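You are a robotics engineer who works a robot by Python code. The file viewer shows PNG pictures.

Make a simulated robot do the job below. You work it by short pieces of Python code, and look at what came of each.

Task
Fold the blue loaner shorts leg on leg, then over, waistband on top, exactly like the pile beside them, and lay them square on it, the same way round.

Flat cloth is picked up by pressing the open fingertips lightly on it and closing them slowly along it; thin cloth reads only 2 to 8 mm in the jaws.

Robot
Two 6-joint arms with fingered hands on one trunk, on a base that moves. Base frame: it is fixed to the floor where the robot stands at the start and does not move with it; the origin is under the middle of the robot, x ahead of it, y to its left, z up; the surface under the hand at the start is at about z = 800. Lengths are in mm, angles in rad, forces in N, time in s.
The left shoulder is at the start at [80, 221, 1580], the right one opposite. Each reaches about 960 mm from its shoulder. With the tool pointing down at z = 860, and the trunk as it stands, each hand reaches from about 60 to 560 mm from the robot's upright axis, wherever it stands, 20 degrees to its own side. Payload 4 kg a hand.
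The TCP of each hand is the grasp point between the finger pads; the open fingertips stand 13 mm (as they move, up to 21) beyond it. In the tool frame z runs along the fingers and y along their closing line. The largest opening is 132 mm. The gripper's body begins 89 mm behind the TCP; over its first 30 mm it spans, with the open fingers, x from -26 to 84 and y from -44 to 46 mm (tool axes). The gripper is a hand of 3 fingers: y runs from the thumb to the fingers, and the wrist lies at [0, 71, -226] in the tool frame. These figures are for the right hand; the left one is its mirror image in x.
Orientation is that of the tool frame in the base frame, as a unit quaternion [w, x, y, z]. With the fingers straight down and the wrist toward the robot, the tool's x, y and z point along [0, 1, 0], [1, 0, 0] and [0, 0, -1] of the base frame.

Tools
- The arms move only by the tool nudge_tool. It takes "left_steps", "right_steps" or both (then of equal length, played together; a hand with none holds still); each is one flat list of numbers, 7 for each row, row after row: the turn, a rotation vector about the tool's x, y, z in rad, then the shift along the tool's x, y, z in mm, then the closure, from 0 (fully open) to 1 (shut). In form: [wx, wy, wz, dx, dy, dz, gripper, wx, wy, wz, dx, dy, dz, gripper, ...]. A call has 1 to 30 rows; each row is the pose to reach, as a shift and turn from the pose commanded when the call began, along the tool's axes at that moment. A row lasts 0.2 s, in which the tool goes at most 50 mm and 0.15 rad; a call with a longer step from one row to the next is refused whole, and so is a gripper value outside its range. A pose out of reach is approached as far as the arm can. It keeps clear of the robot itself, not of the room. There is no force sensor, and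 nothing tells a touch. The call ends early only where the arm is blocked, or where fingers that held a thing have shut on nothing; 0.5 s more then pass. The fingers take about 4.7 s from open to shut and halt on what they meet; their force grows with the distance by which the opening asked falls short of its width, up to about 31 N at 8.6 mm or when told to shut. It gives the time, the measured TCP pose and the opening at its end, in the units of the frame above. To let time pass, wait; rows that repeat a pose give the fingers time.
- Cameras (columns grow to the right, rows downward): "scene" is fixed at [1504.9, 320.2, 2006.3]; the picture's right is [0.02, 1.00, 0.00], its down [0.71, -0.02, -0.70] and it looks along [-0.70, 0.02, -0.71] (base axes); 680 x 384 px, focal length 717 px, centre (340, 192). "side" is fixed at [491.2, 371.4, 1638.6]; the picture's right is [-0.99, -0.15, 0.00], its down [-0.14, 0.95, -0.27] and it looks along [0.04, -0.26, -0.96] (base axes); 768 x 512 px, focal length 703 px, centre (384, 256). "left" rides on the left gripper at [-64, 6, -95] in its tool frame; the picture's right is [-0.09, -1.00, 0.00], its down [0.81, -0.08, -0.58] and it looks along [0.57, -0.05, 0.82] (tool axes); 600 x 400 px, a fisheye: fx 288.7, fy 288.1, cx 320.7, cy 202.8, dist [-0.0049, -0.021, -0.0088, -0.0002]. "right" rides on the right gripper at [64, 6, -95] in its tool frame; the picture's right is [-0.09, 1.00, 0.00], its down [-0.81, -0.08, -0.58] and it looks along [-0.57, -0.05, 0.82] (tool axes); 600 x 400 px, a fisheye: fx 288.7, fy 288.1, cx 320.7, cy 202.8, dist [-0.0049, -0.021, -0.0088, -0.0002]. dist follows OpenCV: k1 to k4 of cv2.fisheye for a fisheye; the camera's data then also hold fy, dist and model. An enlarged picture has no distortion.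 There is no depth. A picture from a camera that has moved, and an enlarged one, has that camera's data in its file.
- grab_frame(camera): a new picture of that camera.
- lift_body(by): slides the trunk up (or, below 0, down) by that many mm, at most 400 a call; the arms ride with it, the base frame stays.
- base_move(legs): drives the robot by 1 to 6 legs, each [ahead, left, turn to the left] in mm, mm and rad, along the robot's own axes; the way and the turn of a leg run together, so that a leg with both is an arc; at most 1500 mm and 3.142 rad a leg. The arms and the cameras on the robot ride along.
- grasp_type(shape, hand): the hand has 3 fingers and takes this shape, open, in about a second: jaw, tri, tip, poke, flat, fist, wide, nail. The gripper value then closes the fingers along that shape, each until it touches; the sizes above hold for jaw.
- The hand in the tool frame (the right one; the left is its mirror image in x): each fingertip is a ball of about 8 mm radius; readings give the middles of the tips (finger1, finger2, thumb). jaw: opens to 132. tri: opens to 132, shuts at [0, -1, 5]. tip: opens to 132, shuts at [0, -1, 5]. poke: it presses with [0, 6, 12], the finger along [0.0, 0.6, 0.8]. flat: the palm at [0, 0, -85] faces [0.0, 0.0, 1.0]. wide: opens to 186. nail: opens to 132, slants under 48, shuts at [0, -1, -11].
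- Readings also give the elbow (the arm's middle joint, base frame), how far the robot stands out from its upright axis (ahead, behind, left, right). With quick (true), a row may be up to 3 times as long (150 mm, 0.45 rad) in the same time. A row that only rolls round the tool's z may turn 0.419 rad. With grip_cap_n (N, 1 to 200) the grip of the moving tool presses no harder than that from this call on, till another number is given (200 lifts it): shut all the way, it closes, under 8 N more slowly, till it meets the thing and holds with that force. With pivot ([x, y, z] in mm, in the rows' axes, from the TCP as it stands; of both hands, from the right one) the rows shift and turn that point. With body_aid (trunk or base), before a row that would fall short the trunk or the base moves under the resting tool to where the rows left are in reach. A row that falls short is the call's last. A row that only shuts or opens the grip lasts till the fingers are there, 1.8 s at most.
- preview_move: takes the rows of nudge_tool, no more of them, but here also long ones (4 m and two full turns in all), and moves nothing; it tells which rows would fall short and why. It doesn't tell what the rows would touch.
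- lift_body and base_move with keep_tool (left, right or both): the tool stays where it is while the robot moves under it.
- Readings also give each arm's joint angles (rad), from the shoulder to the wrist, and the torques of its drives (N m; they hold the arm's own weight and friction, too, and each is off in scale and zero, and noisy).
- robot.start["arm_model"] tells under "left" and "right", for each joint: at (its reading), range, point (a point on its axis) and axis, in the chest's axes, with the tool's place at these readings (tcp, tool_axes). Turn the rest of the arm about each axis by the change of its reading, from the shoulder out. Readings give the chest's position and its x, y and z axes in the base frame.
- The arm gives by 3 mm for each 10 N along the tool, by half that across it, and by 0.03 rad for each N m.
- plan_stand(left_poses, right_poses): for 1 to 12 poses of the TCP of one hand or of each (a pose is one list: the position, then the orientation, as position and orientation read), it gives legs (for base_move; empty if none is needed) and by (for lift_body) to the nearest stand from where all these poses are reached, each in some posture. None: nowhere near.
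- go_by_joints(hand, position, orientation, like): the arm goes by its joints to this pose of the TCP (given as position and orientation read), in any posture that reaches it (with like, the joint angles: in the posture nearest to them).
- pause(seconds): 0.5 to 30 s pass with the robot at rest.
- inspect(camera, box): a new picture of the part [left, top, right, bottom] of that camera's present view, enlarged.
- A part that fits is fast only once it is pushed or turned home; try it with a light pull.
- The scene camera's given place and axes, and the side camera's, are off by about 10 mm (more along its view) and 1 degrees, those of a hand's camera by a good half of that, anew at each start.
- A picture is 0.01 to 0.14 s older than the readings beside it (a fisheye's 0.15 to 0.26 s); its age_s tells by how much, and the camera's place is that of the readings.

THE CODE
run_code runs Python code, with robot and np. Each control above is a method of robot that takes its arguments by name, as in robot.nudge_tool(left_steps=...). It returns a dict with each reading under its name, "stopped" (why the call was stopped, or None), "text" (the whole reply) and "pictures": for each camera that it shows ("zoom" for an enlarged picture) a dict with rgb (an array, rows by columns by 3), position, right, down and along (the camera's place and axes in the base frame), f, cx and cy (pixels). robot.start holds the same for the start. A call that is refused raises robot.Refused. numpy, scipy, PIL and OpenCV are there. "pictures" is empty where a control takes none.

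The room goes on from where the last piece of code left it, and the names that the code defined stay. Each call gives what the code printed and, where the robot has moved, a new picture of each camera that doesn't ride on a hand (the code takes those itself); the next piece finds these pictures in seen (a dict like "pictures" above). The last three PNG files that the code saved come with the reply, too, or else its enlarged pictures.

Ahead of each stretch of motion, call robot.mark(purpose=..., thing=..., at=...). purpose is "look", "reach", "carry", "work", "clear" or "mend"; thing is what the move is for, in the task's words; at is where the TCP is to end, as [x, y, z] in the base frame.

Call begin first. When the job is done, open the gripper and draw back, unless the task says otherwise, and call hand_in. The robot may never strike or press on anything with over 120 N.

Request:
begin()

```text
The code runs in /workdir/runs/start0.
time: 0.0
left_position: [728.7, 221.3, 1048.9]
left_orientation: [0.175, 0.686, 0.685, 0.175]
left_gripper_width: 132.0
left_shape: jaw
left_fingertips: [[-11.7, 74.4, 5.0], [11.9, 74.5, 4.5], [-0.7, -75.5, 4.0]]
left_joint angles: [-0.002, 0.641, 0.0, 0.988, -0.002, -1.824, 0.0]
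left_joint torques: [-0.15, 22.9, 0.47, 7.94, -0.04, -0.17, -0.07]
left_elbow: [335.0, 221.0, 1302.0]
right_position: [567.1, 32.0, 998.6]
right_orientation: [0.001, 0.707, 0.707, 0.0]
right_gripper_width: 132.0
right_shape: jaw
right_fingertips: [[11.8, 74.4, 5.2], [-12.4, 73.6, 5.2], [0.5, -75.1, 4.8]]
right_joint angles: [-0.428, 0.73, 0.0, 0.661, 0.298, -2.019, 0.471]
right_joint torques: [-0.35, 28.96, -0.82, 6.34, 0.37, -0.55, -0.16]
right_elbow: [333.0, -105.0, 1325.0]
trunk travel left (down, up): [-832.0, 8.0]
robot x, y, heading: [-0.0, 1.1, -0.002]
stands out: [810.0, 290.0, 290.0, 320.0]
chest position: [5.7, 1.2, 1579.5]
chest axes: [[1.0, 0.0, -0.0035], [0.0, 1.0, -0.0007], [0.0035, 0.0007, 1.0]]
at 0 s; pictures: scene, side
```

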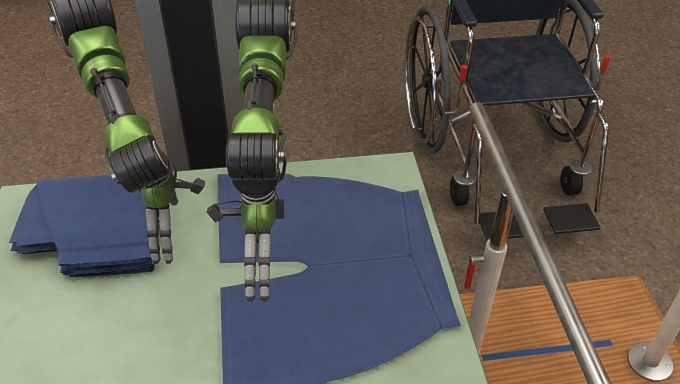

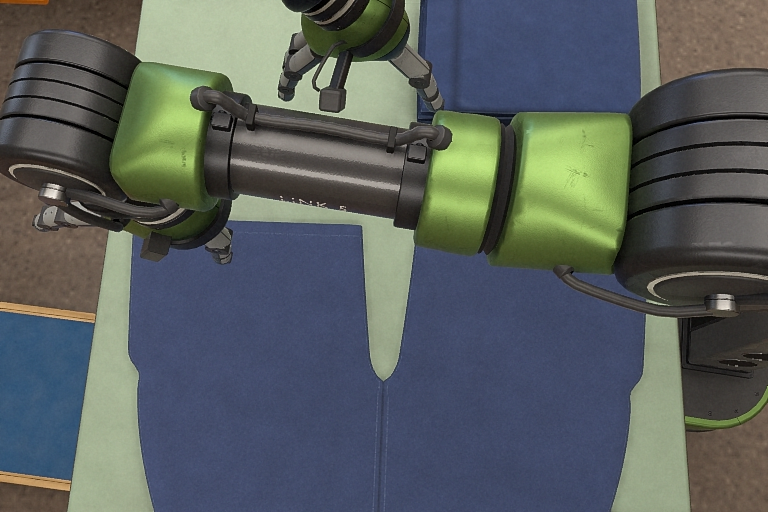

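```python
from PIL import Image
import cv2, json
print(robot.start.keys())
print(robot.start['arm_model'])
def save(p,name,scale=1):
    im=Image.fromarray(p['rgb'])
    if scale!=1: im=im.resize((im.width*scale,im.height*scale),Image.LANCZOS)
    im.save(name)
def meta(p): return {k:v for k,v in p.items() if k!='rgb'}
L0=robot.grab_frame(camera='left')['pictures']['left']; R0=robot.grab_frame(camera='right')['pictures']['right']
print(meta(L0)); print(meta(R0))
save(L0,'L0.png',2); save(R0,'R0.png',2)
z=robot.inspect(camera='scene',box=[0,150,220,310])
print(z['pictures'].keys()); Z0=z['pictures']['zoom']; print(meta(Z0),Z0['rgb'].shape); save(Z0,'z0.png')
```

```text
dict_keys(['stopped', 'text', 'time', 'left_position', 'left_orientation', 'left_gripper_width', 'left_shape', 'left_fingertips', 'left_joint angles', 'left_joint torques', 'left_elbow', 'right_position', 'right_orientation', 'right_gripper_width', 'right_shape', 'right_fingertips', 'right_joint angles', 'right_joint torques', 'right_elbow', 'trunk travel left (down, up)', 'robot x, y, heading', 'stands out', 'chest position', 'chest axes', 'pictures', 'arm_model'])
{'left': {'at': [-0.00105, 0.64054, 0.0, 0.98803, -0.00157, -1.82369, -0.00035], 'range': [[-1.8675, 1.8675], [-1.15192, 2.16421], [0.0, 0.0], [0.03491, 2.56563], [-2.86234, 2.86234], [-2.00713, 2.00713], [-3.00197, 3.00197]], 'point': [[74.1, 219.6, 104.2], [74.4, 219.7, 0.6], [142.0, 219.7, -89.4], [329.9, 219.6, -276.5], [441.5, 219.5, -307.7], [673.6, 219.3, -293.5], [660.3, 219.4, -362.2]], 'axis': [[-0.0035, -0.0007, 1.0], [-0.001, -1.0, -0.0007], [0.0, 0.0, 0.0], [-0.001, -1.0, -0.0007], [-0.9981, 0.0011, -0.0612], [-0.0009, -1.0, -0.0022], [0.1904, -0.0024, 0.9817]], 'slides': [False, False, False, False, False, False, False], 'tcp': [721.2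, 219.7, -525.0], 'tool_axes': [[0.0013, 1.0, 0.0022], [0.8744, -0.0022, 0.4852], [0.4852, 0.0012, -0.8744]]}, 'right': {'at': [-0.42813, 0.72955, 0.0, 0.66096, 0.29775, -2.0197, 0.47072], 'range': [[-1.8675, 1.8675], [-1.15192, 2.16421], [0.0, 0.0], [0.03491, 2.56563], [-2.86234, 2.86234], [-2.00713, 2.00713], [-3.00197, 3.00197]], 'point': [[74.1, -222.1, 103.9], [74.4, -222.0, 0.2], [142.9, -190.8, -83.4], [328.4, -106.3, -253.0], [420.4, -64.4, -309.6], [628.7, 30.7, -350.5], [584.2, 30.6, -404.5]], 'axis': [[0.0035, 0.0007, -1.0], [0.4152, -0.9097, 0.0008], [0.0, 0.0, 0.0], [0.4152, -0.9097, 0.0008], [0.8956, 0.4086, -0.1758], [0.3501, -0.8913, -0.288], [-0.6358, -0.0003, -0.7719]], 'slides': [False, False, False, False, False, False, False], 'tcp': [560.0, 30.6, -576.7], 'tool_axes': [[-0.0001, 1.0, -0.0003], [1.0, 0.0001, 0.0091], [0.0091, -0.0003, -1.0]]}}
{'position': array([ 687.6,  157.8, 1134.3]), 'right': array([-0.8742, -0.0918, -0.4768]), 'down': array([-0.3412,  0.8148,  0.4688]), 'along': array([ 0.3454,  0.5725, -0.7436]), 'f': 288.7, 'cx': 320.7, 'cy': 202.8, 'fy': 288.1, 'dist': array([-0.0049, -0.021 , -0.0088, -0.0002]), 'model': 'fisheye', 'age_s': 0.167}
{'position': array([ 572.8,   96.2, 1092.6]), 'right': array([ 0.9957, -0.0923,  0.0021]), 'down': array([-0.0766, -0.8131,  0.577 ]), 'along': array([-0.0515, -0.5747, -0.8167]), 'f': 288.7, 'cx': 320.7, 'cy': 202.8, 'fy': 288.1, 'dist': array([-0.0049, -0.021 , -0.0088, -0.0002]), 'model': 'fisheye', 'age_s': 0.186}
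dict_keys(['zoom'])
{'position': array([1504.9,  320.2, 2006.3]), 'right': array([0.0216, 0.9998, 0.    ]), 'down': array([ 0.7092, -0.0153, -0.7048]), 'along': array([-0.7047,  0.0152, -0.7094]), 'f': 1719.7, 'cx': 816.0, 'cy': 100.8, 'age_s': 0.048} (384, 680, 3)
at 0 s; pictures: L0.png, R0.png, z0.png
```

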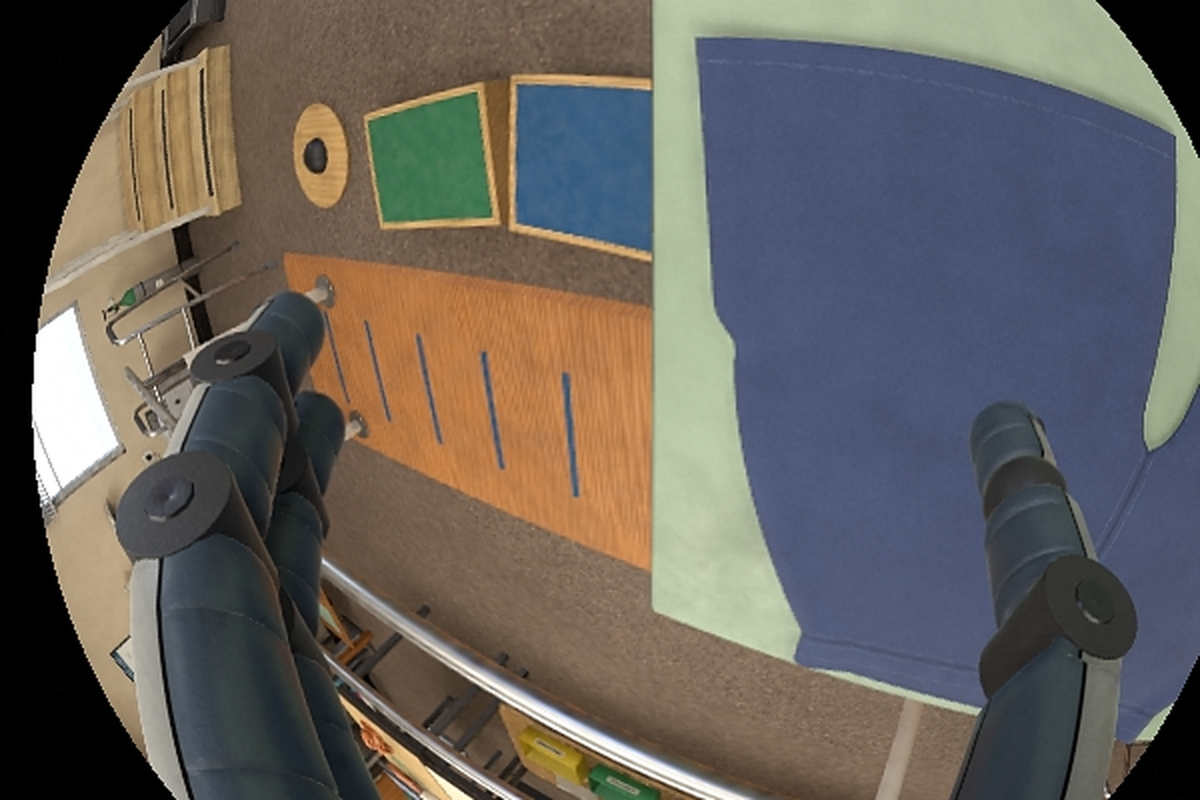

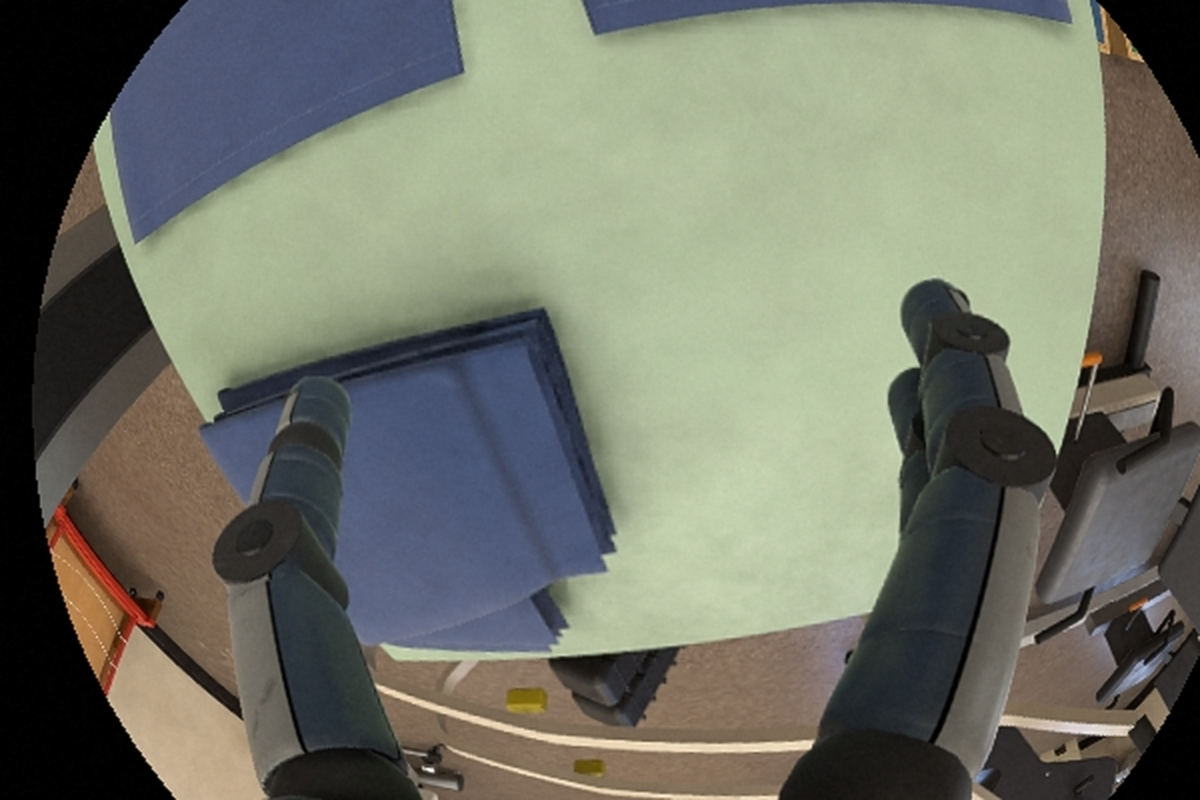

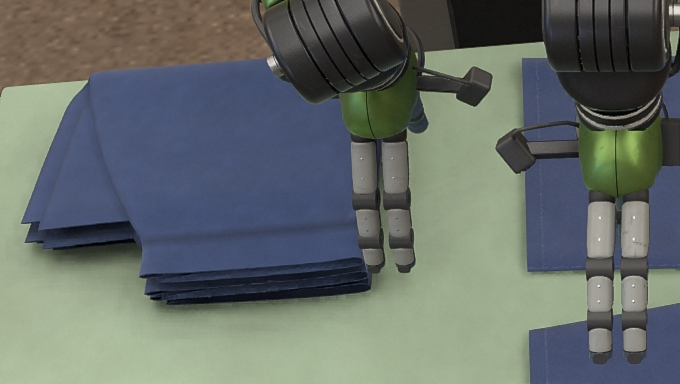

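```python
def proj(p,P):
    P=np.asarray(P,float); d=P-np.array(p['position'])
    x=d@np.array(p['right']); y=d@np.array(p['down']); z=d@np.array(p['along'])
    if p.get('model')=='fisheye':
        r=np.hypot(x,y); th=np.arctan2(r,z); k=p['dist']
        td=th*(1+k[0]*th**2+k[1]*th**4+k[2]*th**6+k[3]*th**8)
        s=td/np.maximum(r,1e-9)
        u=p['f']*x*s+p['cx']; v=p['fy']*y*s+p['cy']
        u=np.where(th>1.3,-1e4,u)
        return np.stack([u,v],-1)
    return np.stack([p['f']*x/z+p['cx'],p.get('fy',p['f'])*y/z+p['cy']],-1)
def ray(p,u,v):
    x=(u-p['cx'])/p['f']; y=(v-p['cy'])/p.get('fy',p['f'])
    if p.get('model')=='fisheye':
        td=np.hypot(x,y); k=p['dist']; th=td
        for i in range(30):
            th=td/(1+k[0]*th**2+k[1]*th**4+k[2]*th**6+k[3]*th**8)
        s=np.sin(th)/max(td,1e-9); d=np.array([x*s,y*s,np.cos(th)])
    else: d=np.array([x,y,1.]); d/=np.linalg.norm(d)
    return d[0]*np.array(p['right'])+d[1]*np.array(p['down'])+d[2]*np.array(p['along'])
def bp(p,u,v,z=800):
    d=ray(p,u,v); o=np.array(p['position']); return o+d*(z-o[2])/d[2]
def tri(obs):
    A=np.zeros((3,3));b=np.zeros(3)
    for p,u,v in obs:
        d=ray(p,u,v); M=np.eye(3)-np.outer(d,d); A+=M; b+=M@np.array(p['position'])
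    X=np.linalg.solve(A,b)
    return X,[np.round(np.linalg.norm(np.cross(X-np.array(p['position']),ray(p,u,v))),1) for p,u,v in obs]
def ortho(p,name=None,z=800,xr=(150,950),yr=(-450,750),s=1.0,grid=100,gain=1.0):
    # up = +x, left = +y
    xs=np.arange(xr[1],xr[0],-1/s); ys=np.arange(yr[1],yr[0],-1/s)
    Y,X=np.meshgrid(ys,xs); P=np.stack([X,Y,np.full_like(X,z)],-1)
    uv=proj(p,P).astype(np.float32)
    im=cv2.remap(np.ascontiguousarray(p['rgb']),uv[...,0],uv[...,1],cv2.INTER_CUBIC)
    im=np.clip(im*gain,0,255).astype(np.uint8)
    if grid:
        ov=im.copy()
        for x in range(int(np.ceil(xr[0]/grid))*grid,xr[1],grid):
            r=int(round((xr[1]-x)*s)); cv2.line(ov,(0,r),(im.shape[1],r),(255,255,0),1)
        for y in range(int(np.ceil(yr[0]/grid))*grid,yr[1],grid):
            c=int(round((yr[1]-y)*s)); cv2.line(ov,(c,0),(c,im.shape[0]),(255,255,0),1)
        im=cv2.addWeighted(im,0.75,ov,0.25,0)
        for x in range(int(np.ceil(xr[0]/grid))*grid,xr[1],grid):
            r=int(round((xr[1]-x)*s)); cv2.putText(im,str(x),(2,r-2),0,0.45,(255,60,60),1)
        for y in range(int(np.ceil(yr[0]/grid))*grid,yr[1],grid):
            c=int(round((yr[1]-y)*s)); cv2.putText(im,str(y),(c+2,12),0,0.45,(255,60,60),1)
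    if name: Image.fromarray(im).save(name)
    return im
S0=robot.start['pictures']['scene']; D0=robot.start['pictures']['side']
ortho(S0,'o1.png'); ortho(D0,'o2.png')
a=ortho(L0); b=ortho(R0); im=a.copy(); im[:,600:]=b[:,600:]; Image.fromarray(im).save('o3.png')
```

```text
at 0 s; pictures: o1.png, o2.png, o3.png
```

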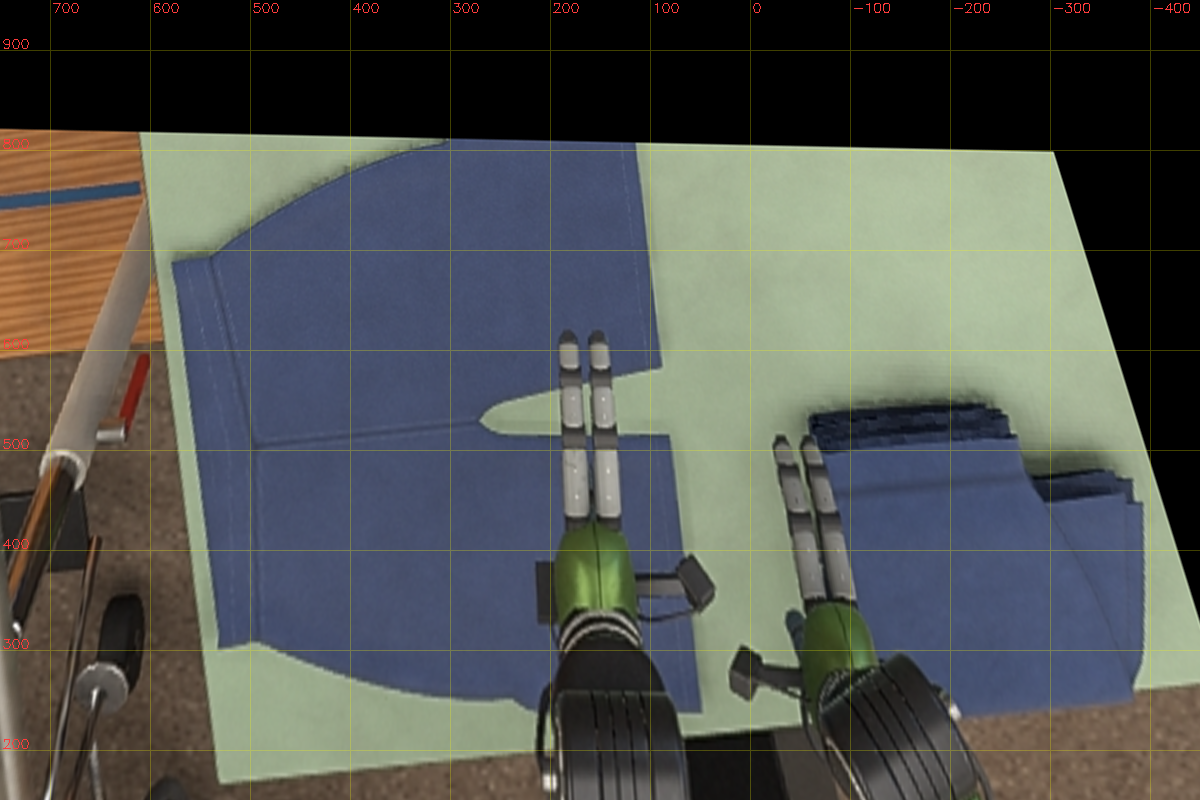

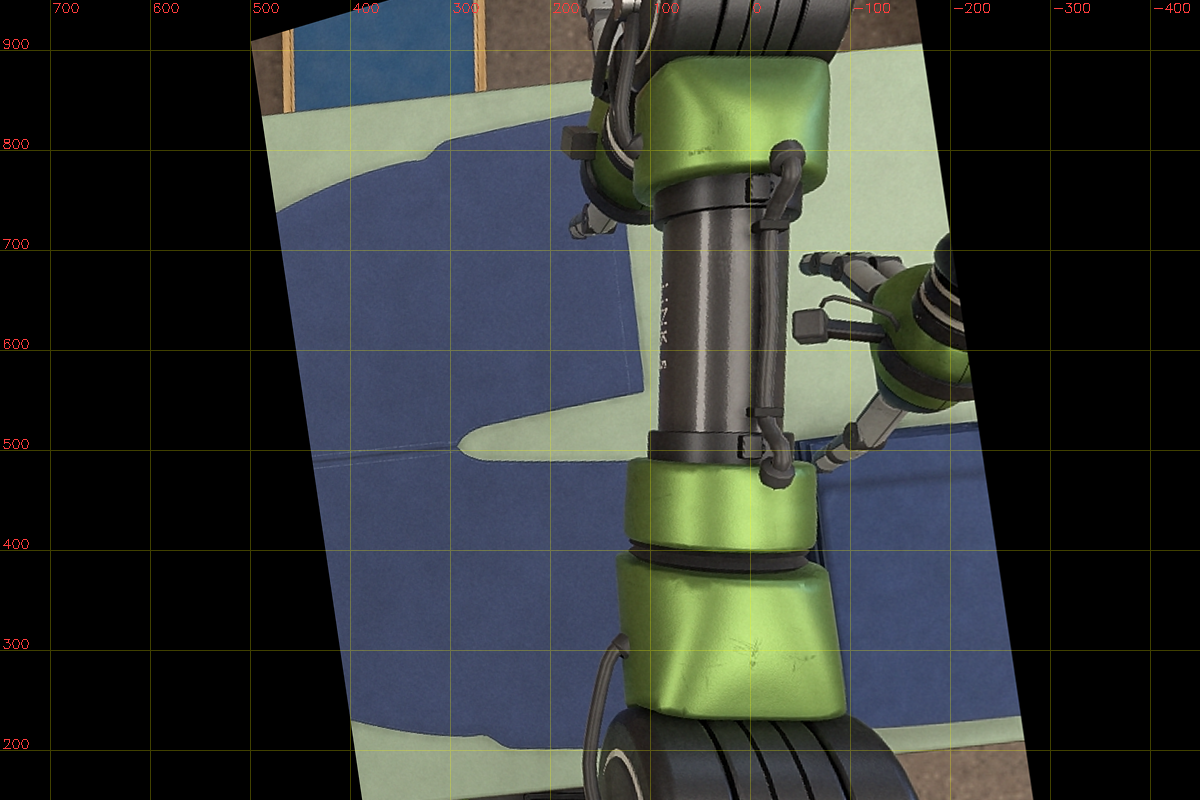

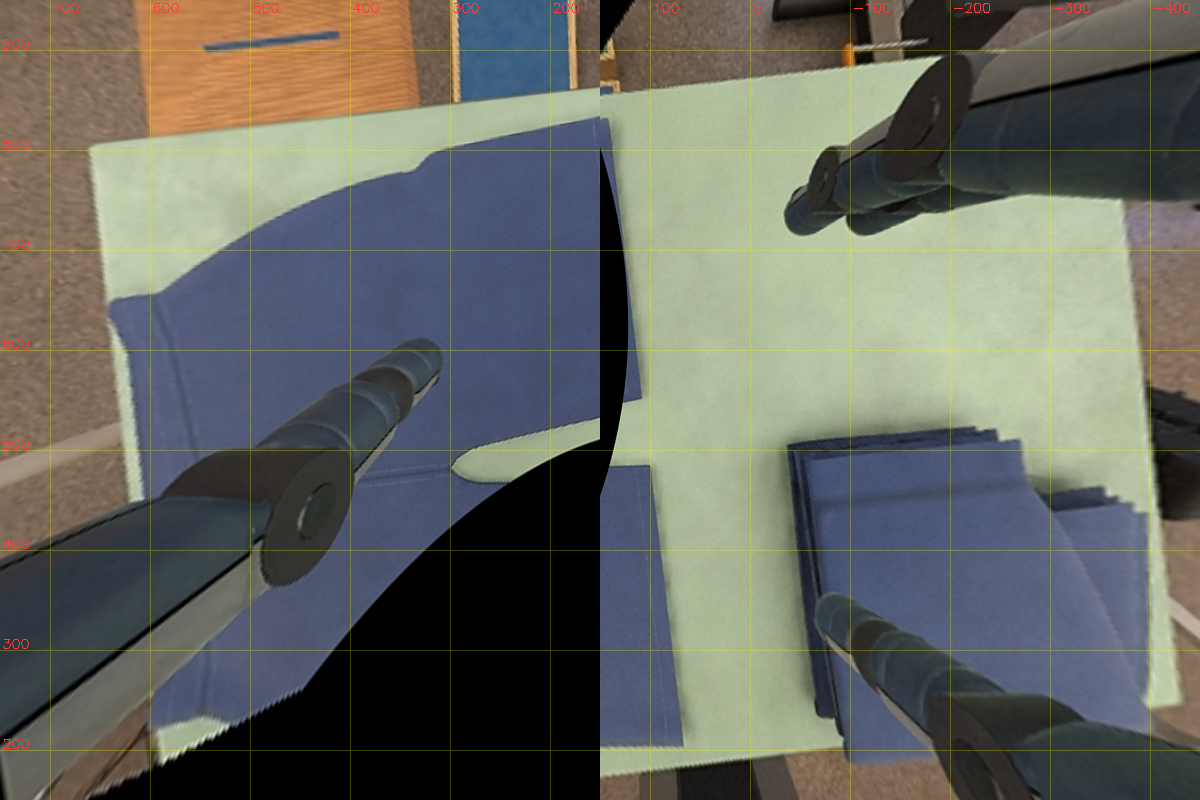

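```python
def insp(cam,box,name=None,gain=1.0):
    z=robot.inspect(camera=cam,box=box)['pictures']['zoom']
    if name:
        im=np.clip(255*(z['rgb']/255.*gain)**0.8,0,255).astype(np.uint8) if gain!=1 else z['rgb']
        Image.fromarray(im).resize((im.shape[1]*2,im.shape[0]*2),Image.LANCZOS).save(name)
    return z
Za=insp('scene',[0,205,120,285],'a.png',1.5)
Zb=insp('right',[200,140,340,340],'b.png',1.3)
Zc=insp('right',[80,140,300,260],'c.png',1.3)
print(meta(Za),meta(Zb),meta(Zc),Zb['rgb'].shape)
```

```text
{'position': array([1504.9,  320.2, 2006.3]), 'right': array([0.0216, 0.9998, 0.    ]), 'down': array([ 0.7092, -0.0153, -0.7048]), 'along': array([-0.7047,  0.0152, -0.7094]), 'f': 3439.5, 'cx': 1632.0, 'cy': -62.4, 'age_s': 0.048} {'position': array([ 572.8,   96.2, 1092.6]), 'right': array([ 0.9957, -0.0923,  0.0021]), 'down': array([-0.0766, -0.8131,  0.577 ]), 'along': array([-0.0515, -0.5747, -0.8167]), 'f': 756.8, 'cx': 457.3, 'cy': 178.6, 'age_s': 0.186} {'position': array([ 572.8,   96.2, 1092.6]), 'right': array([ 0.9957, -0.0923,  0.0021]), 'down': array([-0.0766, -0.8131,  0.577 ]), 'along': array([-0.0515, -0.5747, -0.8167]), 'f': 546.3, 'cx': 639.0, 'cy': 307.7, 'age_s': 0.186} (600, 600, 3)
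at 0 s; pictures: a.png, b.png, c.png
```

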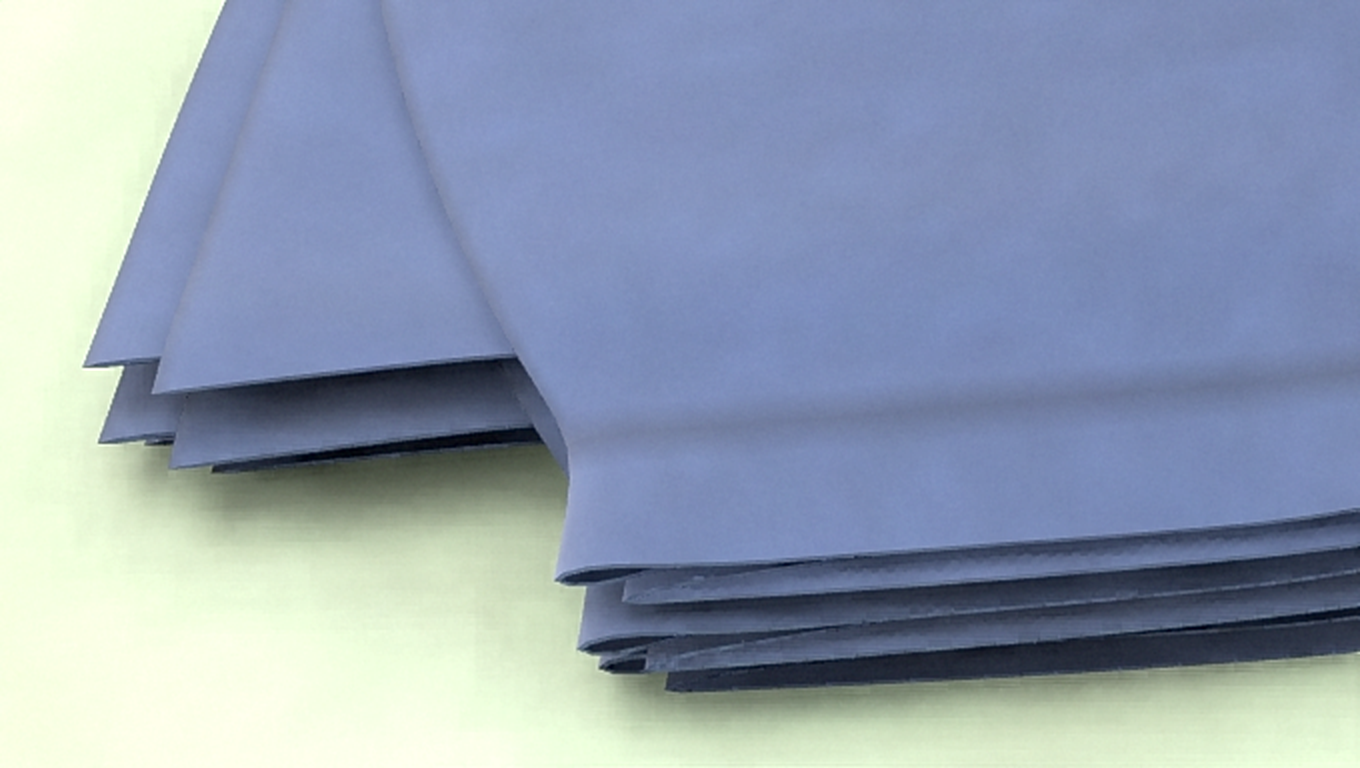

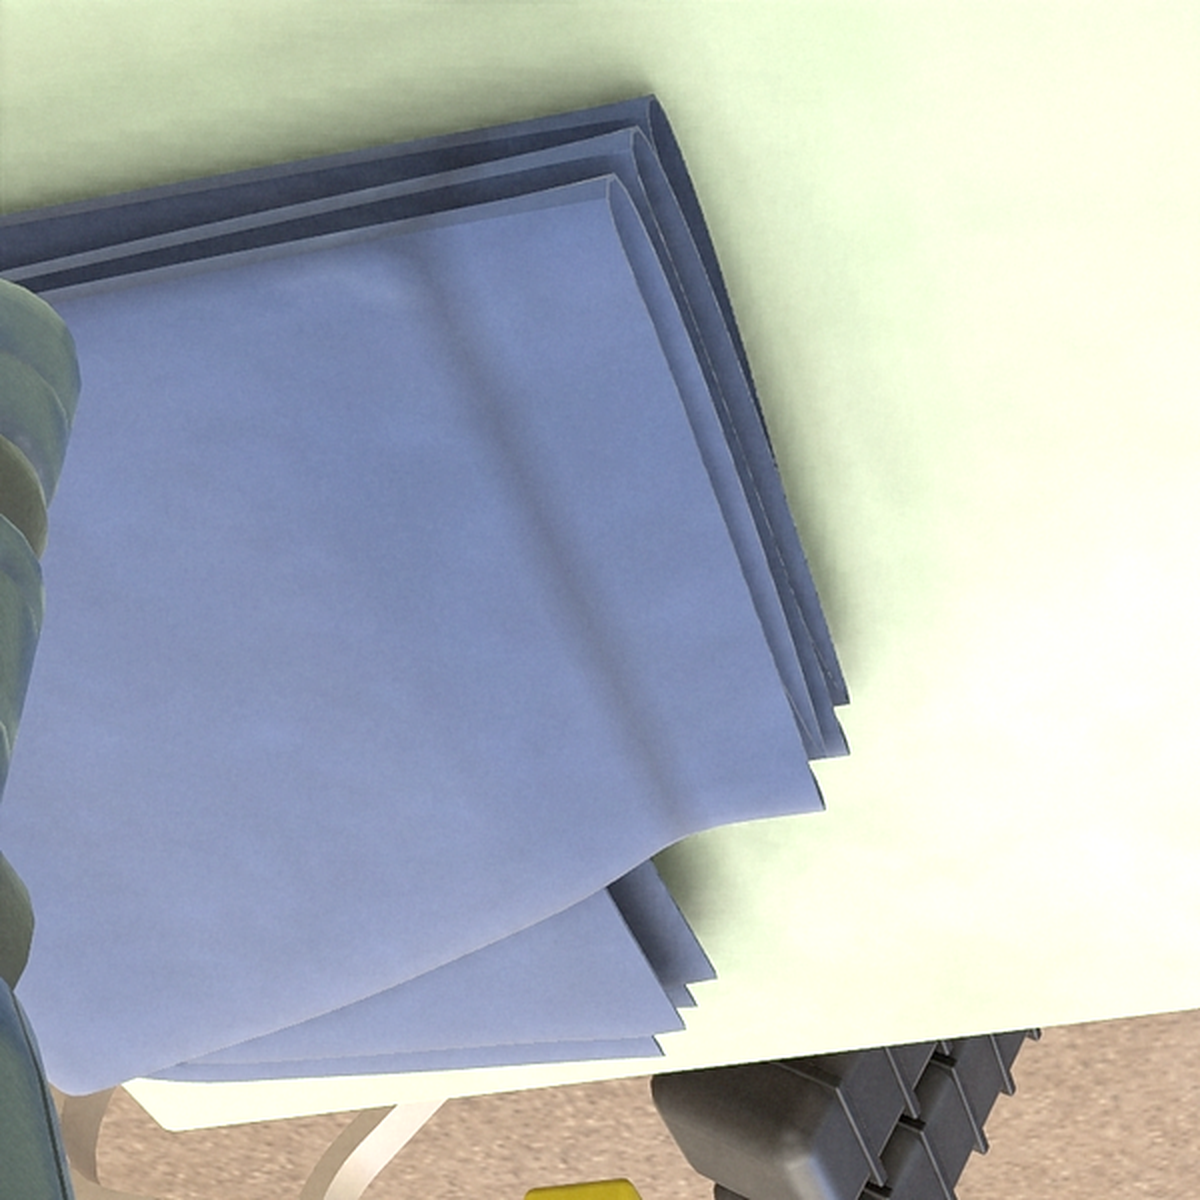

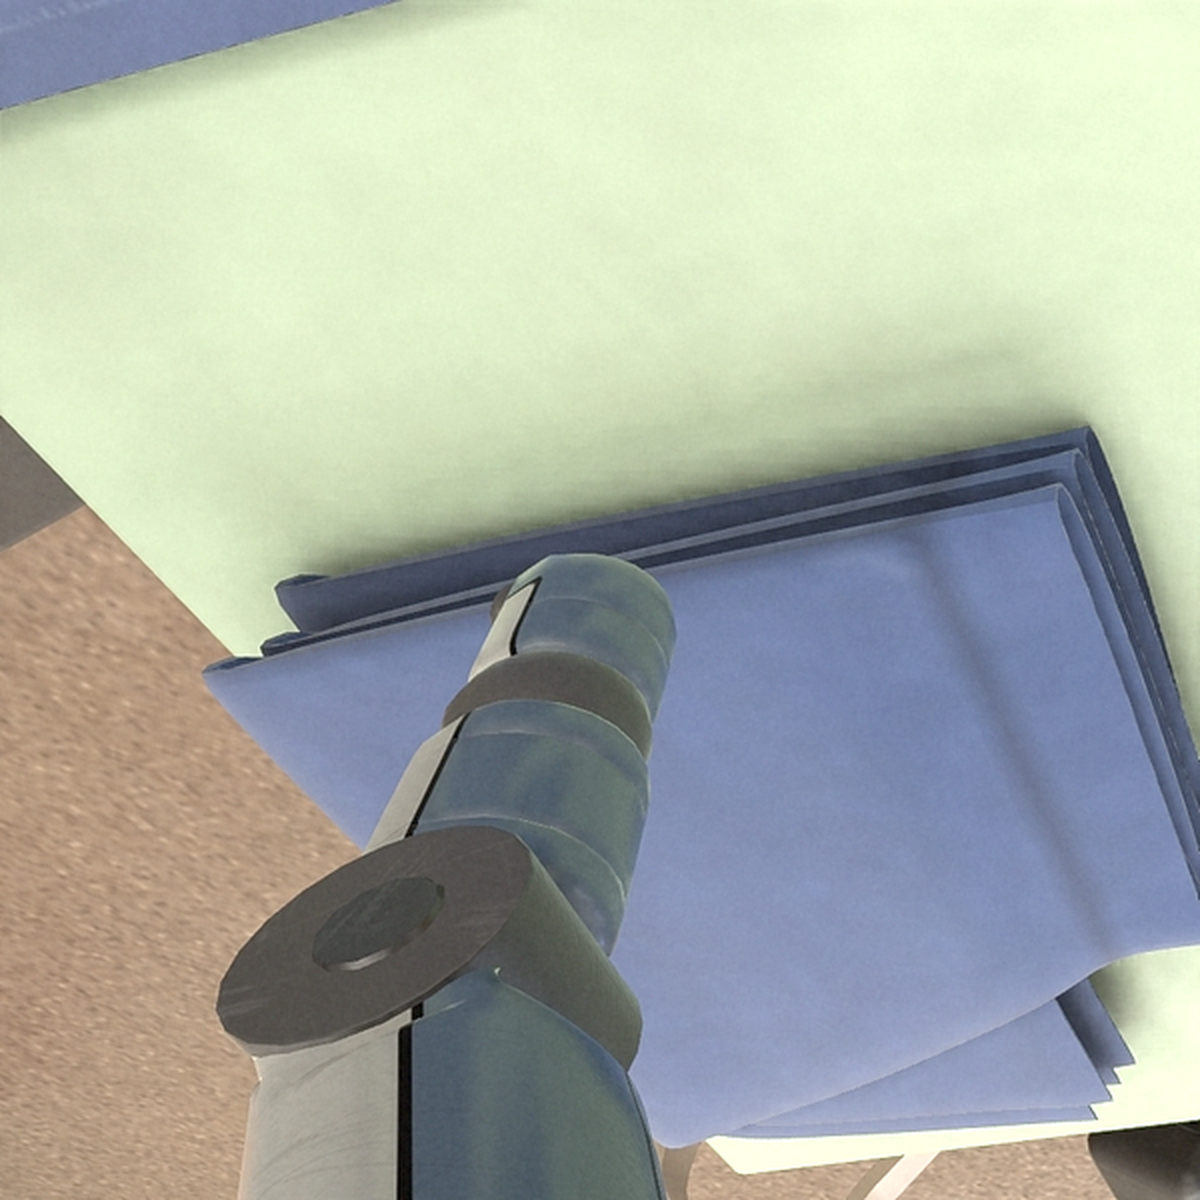

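```python
cams0={'scene':S0,'side':D0,'left':L0,'right':R0}
feat=[('A','scene',220,262),('A','right',231,36),
('B','scene',220,287),('B','side',361,225),('B','right',298,17),('B','left',587,67),
('C','left',348,19),('C','right',535,11),
('D','scene',218,175),('D','right',68,121),
('E','scene',308,267),('E','side',384,381),('E','left',574,226),
('F','scene',460,325),('F','left',398,332),
('G','scene',418,190),
('T1','scene',414,152),('T2','left',327,305),('T3','scene',2,186),('T3','right',196,330)]
def montage(feat,cams,name,h=14,ts=240,cols=5):
    tiles=[];out=[]
    for i,(n,c,u,v) in enumerate(feat):
        H,W=cams[c]['rgb'].shape[:2]
        box=[max(0,u-h),max(0,v-h),min(W,u+h),min(H,v+h)]
        z=robot.inspect(camera=c,box=[int(b) for b in box])['pictures']['zoom']
        P=np.array(cams[c]['position'])+1000*ray(cams[c],u,v)
        cu,cv_=proj(z,P)
        M=np.float32([[1,0,ts/2-cu],[0,1,ts/2-cv_]])
        t=cv2.warpAffine(np.ascontiguousarray(z['rgb']),M,(ts,ts))
        cv2.putText(t,f'{i} {n} {c}',(3,14),0,0.5,(255,255,0),1)
        cv2.drawMarker(t,(ts//2,ts//2),(255,0,0),cv2.MARKER_CROSS,6,1)
        tiles.append(t); out.append((z,cu-ts/2,cv_-ts/2))
    while len(tiles)%cols: tiles.append(np.zeros_like(tiles[0]))
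    Image.fromarray(np.vstack([np.hstack(tiles[i:i+cols]) for i in range(0,len(tiles),cols)])).save(name)
    return out
mo=montage(feat,cams0,'m.png')
print([(round(z['f']),z['rgb'].shape) for z,_,_ in mo])
```

```text
[(9827, (384, 680, 3)), (2238, (600, 600, 3)), (9827, (384, 680, 3)), (11254, (512, 768, 3)), (2238, (600, 600, 3)), (412, (600, 600, 3)), (2238, (600, 600, 3)), (499, (600, 600, 3)), (9827, (384, 680, 3)), (1593, (600, 600, 3)), (9827, (384, 680, 3)), (11254, (512, 768, 3)), (1992, (600, 600, 3)), (9827, (384, 680, 3)), (2238, (600, 600, 3)), (9827, (384, 680, 3)), (9827, (384, 680, 3)), (2238, (600, 600, 3)), (9827, (384, 680, 3)), (2238, (600, 600, 3))]
at 0 s; pictures: m.png
```

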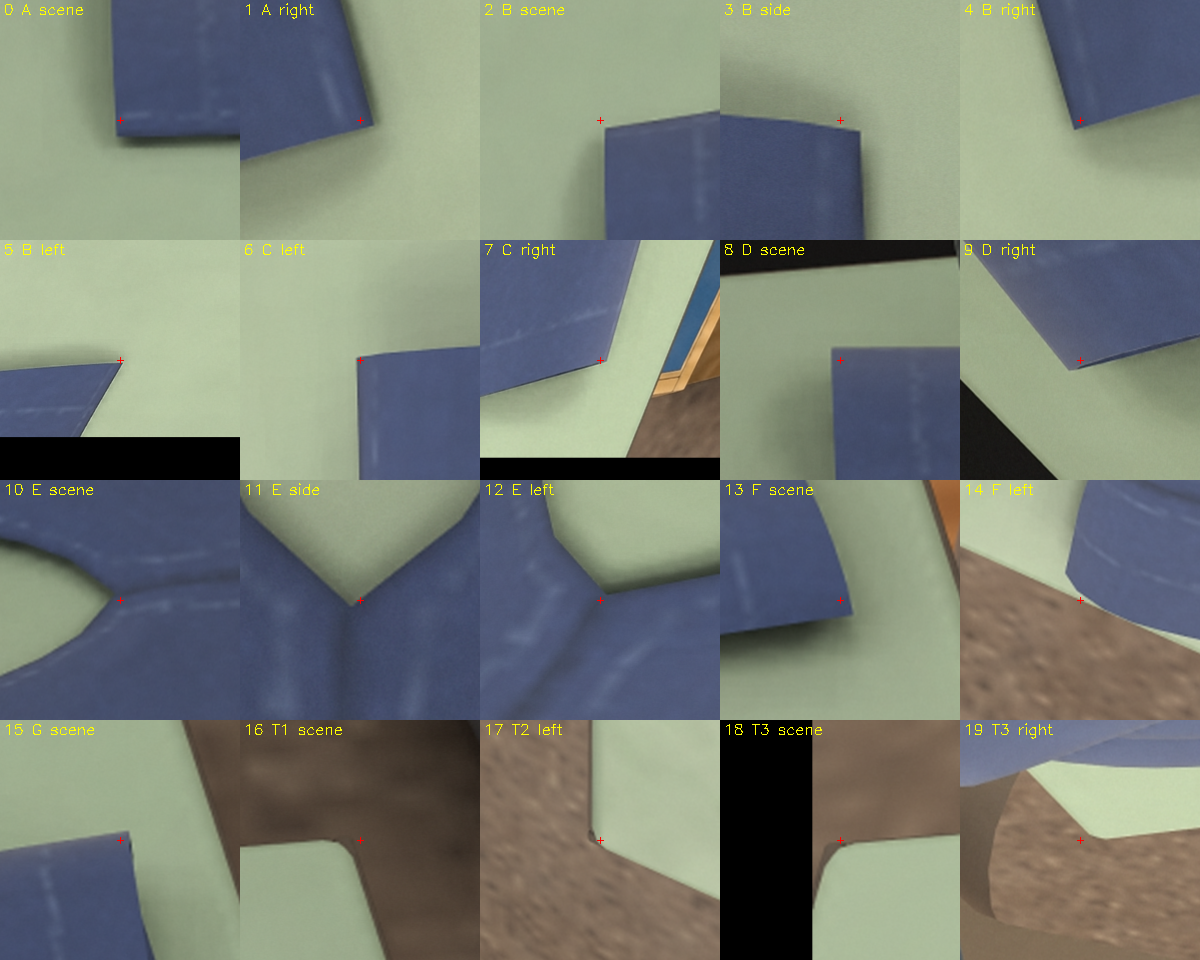

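```python
from scipy.spatial.transform import Rotation as Rot
from scipy.optimize import least_squares
picks={0:(117,137),1:(374,125),2:(605,129),3:(860,131),4:(1074,129),5:(122,363),6:(357,357),7:(606,361),8:(832,348),9:(1069,370),10:(113,597),11:(353,606),12:(607,594),13:(853,613),14:(1066,573),15:(129,831),18:(828,845),19:(1095,839)}
obs=[]
for i,(u,v) in picks.items():
    z,ou,ov=mo[i]; obs.append((feat[i][0],feat[i][1],ray(z,u%240+ou,v%240+ov)))
# pile: waist outer corner top, hem outer corners
obs+= [('PW','scene',ray(Za,556/2,580/2)),('PW','right',ray(Zb,825/2,809/2)),
       ('PH1','scene',ray(Za,153/2,393/2)),('PH1','right',ray(Zb,686/2,1028/2)),
       ('PH2','scene',ray(Za,83/2,367/2)),('PH2','right',ray(Zb,664/2,1055/2)),
       ('PH3','scene',ray(Za,169/2,468/2)),('PH3','right',ray(Zb,717/2,977/2)),
       ('PH4','scene',ray(Za,98/2,443/2)),('PH4','right',ray(Zb,697/2,1006/2)),
       ('PW2','scene',ray(Za,578/2,651/2)),('PW2','right',ray(Zb,850/2,754/2))]
names=sorted({o[0] for o in obs if sum(p[0]==o[0] for p in obs)>1}); cn=['scene','side','left','right']
sig={'scene':(10,0.0175),'side':(10,0.0175),'left':(4,0.007),'right':(4,0.007)}
def res(x):
    r=[]
    for k,c in enumerate(cn):
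        r+=list(x[6*k:6*k+3]/sig[c][0])+list(x[6*k+3:6*k+6]/sig[c][1])
    for n,c,d in obs:
        if n not in names: continue
        k=cn.index(c); X=x[24+3*names.index(n):][:3]
        o=np.array(cams0[c]['position'])+x[6*k:6*k+3]; dd=Rot.from_rotvec(x[6*k+3:6*k+6]).apply(d)
        r+=list(np.cross(X-o,dd)/(1.0 if n not in('F','T3') else 4))
    zs=[x[24+3*names.index(n)+2] for n in 'ABCDE']
    r+=list((np.array(zs)-np.mean(zs))/1.5)
    return np.array(r)
x0=np.r_[np.zeros(24),np.tile([500,0,800.],len(names))]
s=least_squares(res,x0); x=s.x
for k,c in enumerate(cn): print(c,np.round(x[6*k:6*k+3],1),np.round(np.degrees(x[6*k+3:6*k+6]),2))
for i,n in enumerate(names): print(n,np.round(x[24+3*i:27+3*i],1))
print(s.cost, np.round(np.abs(s.fun[24:]).max(),2))
cov=np.linalg.inv(s.jac.T@s.jac); print(np.round(np.sqrt(np.diag(cov))[24:].reshape(-1,3),1))
```

```text
scene [-4.8  0.2  6. ] [1.1 0.9 0.1]
side [-2.9 -1.3 -2.6] [-0.02  0.47  0.62]
left [ 2.3 -0.4 -6.8] [-0.18 -0.26 -0.04]
right [-1.1  0.6  6.3] [-0.02  0.15 -0.1 ]
A [483.3 100.7 804. ]
B [550.1 108.5 803.8]
C [833.9 142.3 803.8]
D [197.3  66.8 803.9]
E [493.8 292.8 804.2]
F [657.2 604.5 813.4]
PH1 [ 459.1 -337.   835. ]
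PH2 [ 447.9 -357.1  831.6]
PH3 [ 467.4 -335.7  818.9]
PH4 [ 457.1 -355.6  816. ]
PW [ 516.6 -231.6  838.3]
PW2 [ 523.1 -229.4  822. ]
T3 [ 231.4 -452.4  795.6]
5.79846493206927 0.51
[[ 3.8  3.4  4.9]
 [ 3.4  3.2  4.7]
 [ 4.3  3.3  4.9]
 [ 6.3  3.9  4.9]
 [ 3.8  3.5  4.8]
 [ 5.4  6.5  7.3]
 [ 4.4  5.4  5.3]
 [ 4.5  5.5  5.4]
 [ 4.4  5.4  5.4]
 [ 4.5  5.5  5.5]
 [ 3.9  4.7  4.9]
 [ 3.9  4.7  5. ]
 [ 9.7 10.2  9.6]]
at 0 s; pictures: none, as the robot has not moved
```

```python
cal={c:(x[6*k:6*k+3].copy(),x[6*k+3:6*k+6].copy()) for k,c in enumerate(cn)}
def corr(p,c):
    q=dict(p); t,w=cal[c]; R=Rot.from_rotvec(w)
    q['position']=np.array(p['position'])+t
    for k in('right','down','along'): q[k]=R.apply(np.array(p[k]))
    return q
a=ortho(corr(R0,'right'),z=841,xr=(200,600),yr=(-400,0),s=1.5,grid=50,gain=1.5)
b=ortho(corr(Z0,'scene'),z=841,xr=(200,600),yr=(-400,0),s=1.5,grid=50,gain=1.5)
Zs=insp('side',[400,0,680,130])
c=ortho(corr(Zs,'side'),z=841,xr=(200,600),yr=(-400,0),s=1.5,grid=50,gain=1.5)
Image.fromarray(np.hstack([a,b,c])).save('o1.png')
ortho(corr(S0,'scene'),'o2.png',z=803); ortho(corr(D0,'side'),'o3.png',z=803)
for nm,p,u,v in [('waist inner',Zb,607/2,197/2),('waist inner',Zc,1057/2,502/2),('fold inner',Zc,204/2,674/2),('fold outer',Zb,75/2,1092/2),('PW',Zb,825/2,809/2)]:
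    print(nm,np.round(bp(corr(p,'right'),u,v,840),1))
```

```text
waist inner [498.3 -41.8 840. ]
waist inner [498.4 -42.5 840. ]
fold inner [229.6 -76.7 840. ]
fold outer [ 260.5 -346.5  840. ]
PW [ 516.9 -229.6  840. ]
at 0 s; pictures: o1.png, o2.png, o3.png
```

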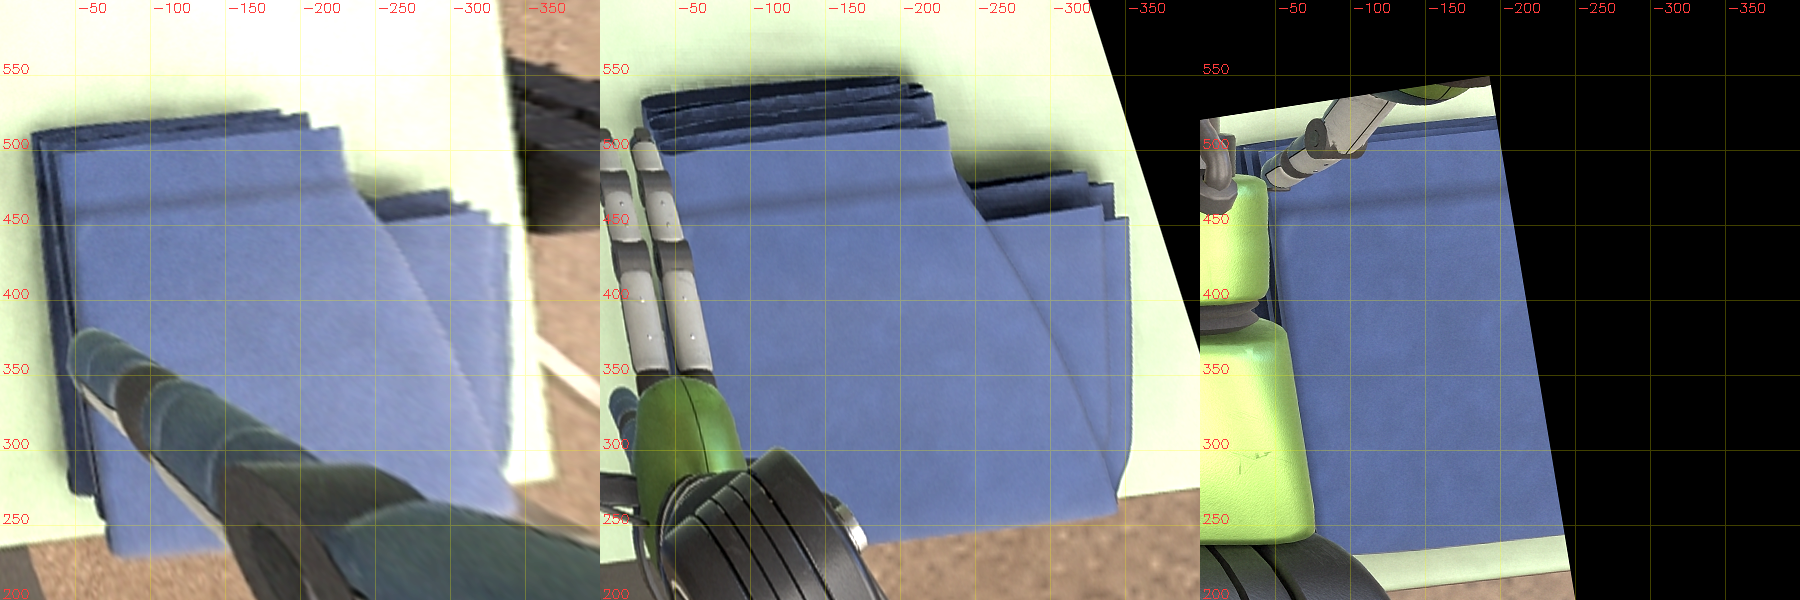

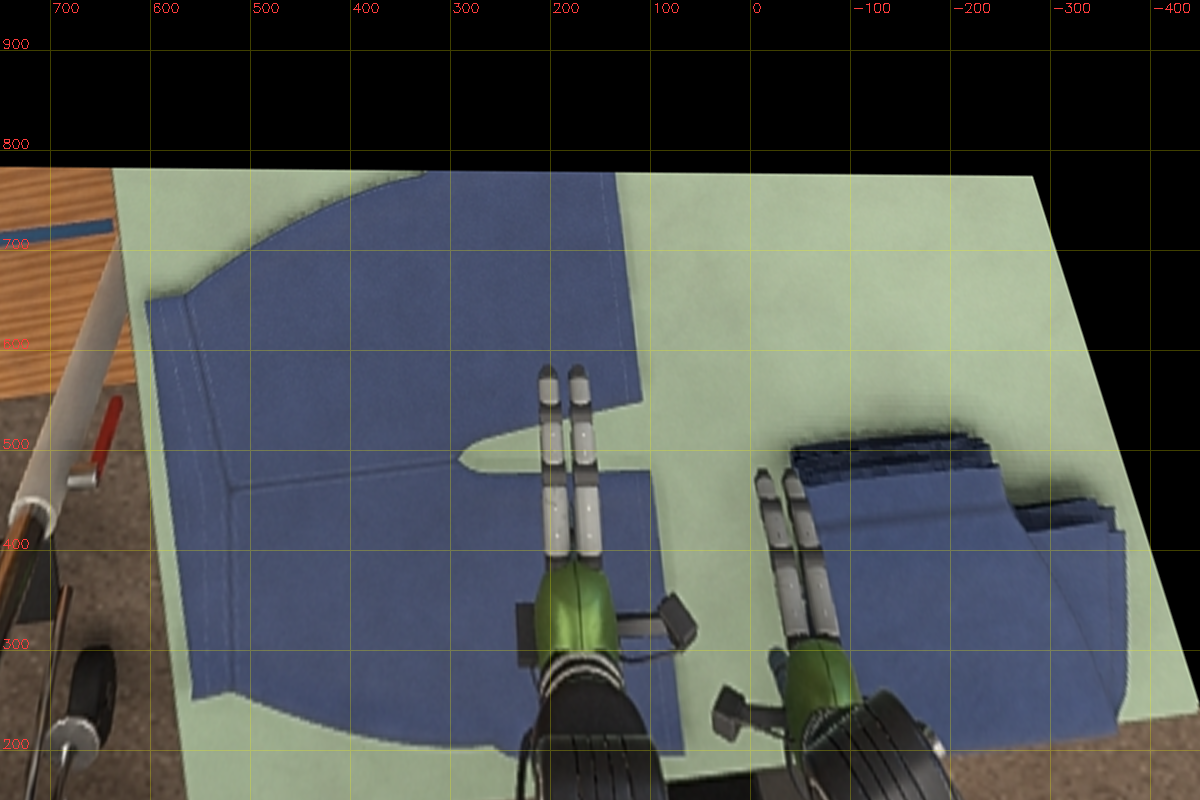

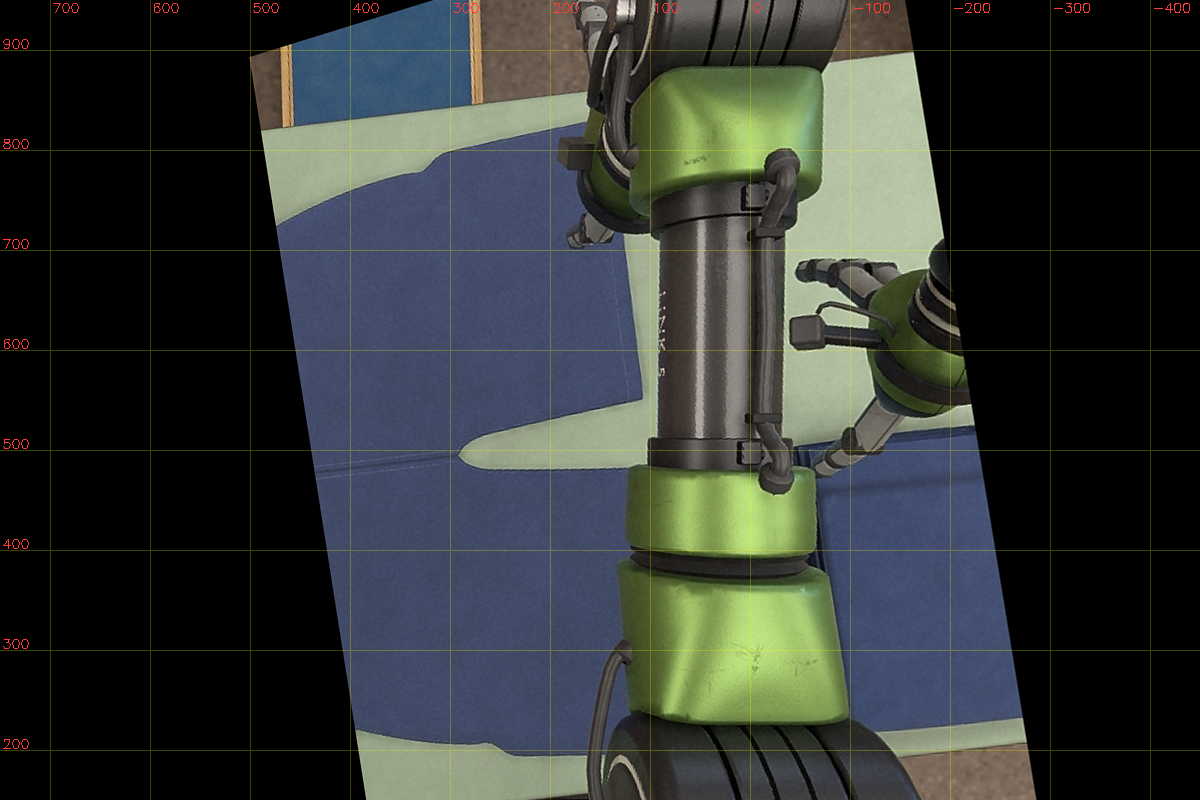

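```python
AM=robot.start['arm_model']
def fk(h,q,chest=None):
    m=AM[h]; R=np.eye(3); t=np.zeros(3); pts=[]
    for i in range(7):
        p=np.array(m['point'][i]); pts.append(R@p+t)
        if i==2: continue
        a=np.array(m['axis'][i]); a=a/np.linalg.norm(a)
        Ri=Rot.from_rotvec(a*(q[i]-m['at'][i])).as_matrix()
        t=R@(p-Ri@p)+t; R=R@Ri
    P=R@np.array(m['tcp'])+t; T=R@np.array(m['tool_axes']).T
    if chest is not None:
        c,Rc=chest; P=Rc@P+c; T=Rc@T; pts=[Rc@p+c for p in pts]
    return P,T,np.array(pts)
idx=[0,1,3,4,5,6]
def ik(h,P,T,chest,q0):
    rng=np.array(AM[h]['range'])[idx]
    def f(y):
        q=np.zeros(7); q[idx]=y; p,t,_=fk(h,q,chest)
        return np.r_[p-P,300*Rot.from_matrix(t@T.T).as_rotvec()]
    y0=np.clip(np.array(q0)[idx],rng[:,0]+1e-3,rng[:,1]-1e-3)
    s=least_squares(f,y0,bounds=(rng[:,0],rng[:,1]),max_nfev=40)
    q=np.zeros(7); q[idx]=s.x
    return q,np.linalg.norm(s.fun)
def q2R(q): return Rot.from_quat([q[1],q[2],q[3],q[0]]).as_matrix()
def R2q(R): q=Rot.from_matrix(R).as_quat(); return [float(q[3]),float(q[0]),float(q[1]),float(q[2])]
st=robot.start
ch0=(np.array(st['chest position']),np.array(st['chest axes']).T)
for h in('left','right'):
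    P,T,pts=fk(h,st[h+'_joint angles'],ch0); print(h,np.round(P),st[h+'_position'],np.round(pts))
Sc=corr(S0,'scene'); Dc=corr(D0,'side')
for n,u,v,z in [('wheel ground',437,149,0),('wheel hub',425,78,300),('caster',460,205,0),('footrest',480,215,80),('footrest',482,238,80),('post base',465,372,40),('bar end',475,105,900),('T1',414,152,799),('col l',165,170,799),('col r',235,165,799)]:
    print(n,np.round(bp(Sc,u,v,z)))
for u,v in [(768,400),(740,420),(690,430)]: print(np.round(bp(Dc,u,v,200)),np.round(bp(Dc,u,v,100)))
insp('side',[640,280,768,460],'a.png',1.5); insp('scene',[100,0,340,200],'b.png',1.5); insp('scene',[380,0,680,384],'c.png',1.2);
```

```text
left [ 725.  220. 1052.] [728.7, 221.3, 1048.9] [[  80.  221. 1683.]
 [  80.  221. 1580.]
 [ 147.  221. 1489.]
 [ 335.  220. 1302.]
 [ 446.  220. 1270.]
 [ 678.  220. 1284.]
 [ 665.  220. 1215.]]
right [ 564.   32. 1001.] [567.1, 32.0, 998.6] [[  80. -221. 1683.]
 [  80. -221. 1580.]
 [ 148. -190. 1496.]
 [ 333. -105. 1326.]
 [ 425.  -63. 1269.]
 [ 633.   32. 1227.]
 [ 589.   32. 1173.]]
wheel ground [-829.  823.    0.]
wheel hub [-927.  751.  300.]
caster [-490.  875.    0.]
footrest [-358.  921.   80.]
footrest [-242.  909.   80.]
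post base [289. 776.  40.]
bar end [ 41. 716. 900.]
T1 [108. 562. 799.]
col l [177. -66. 799.]
col r [158. 106. 799.]
[-272.  152.  200.] [-325.  137.  100.]
[-217.  201.  200.] [-266.  189.  100.]
[-119.  236.  200.] [-161.  226.  100.]
at 0 s; pictures: a.png, b.png, c.png
```

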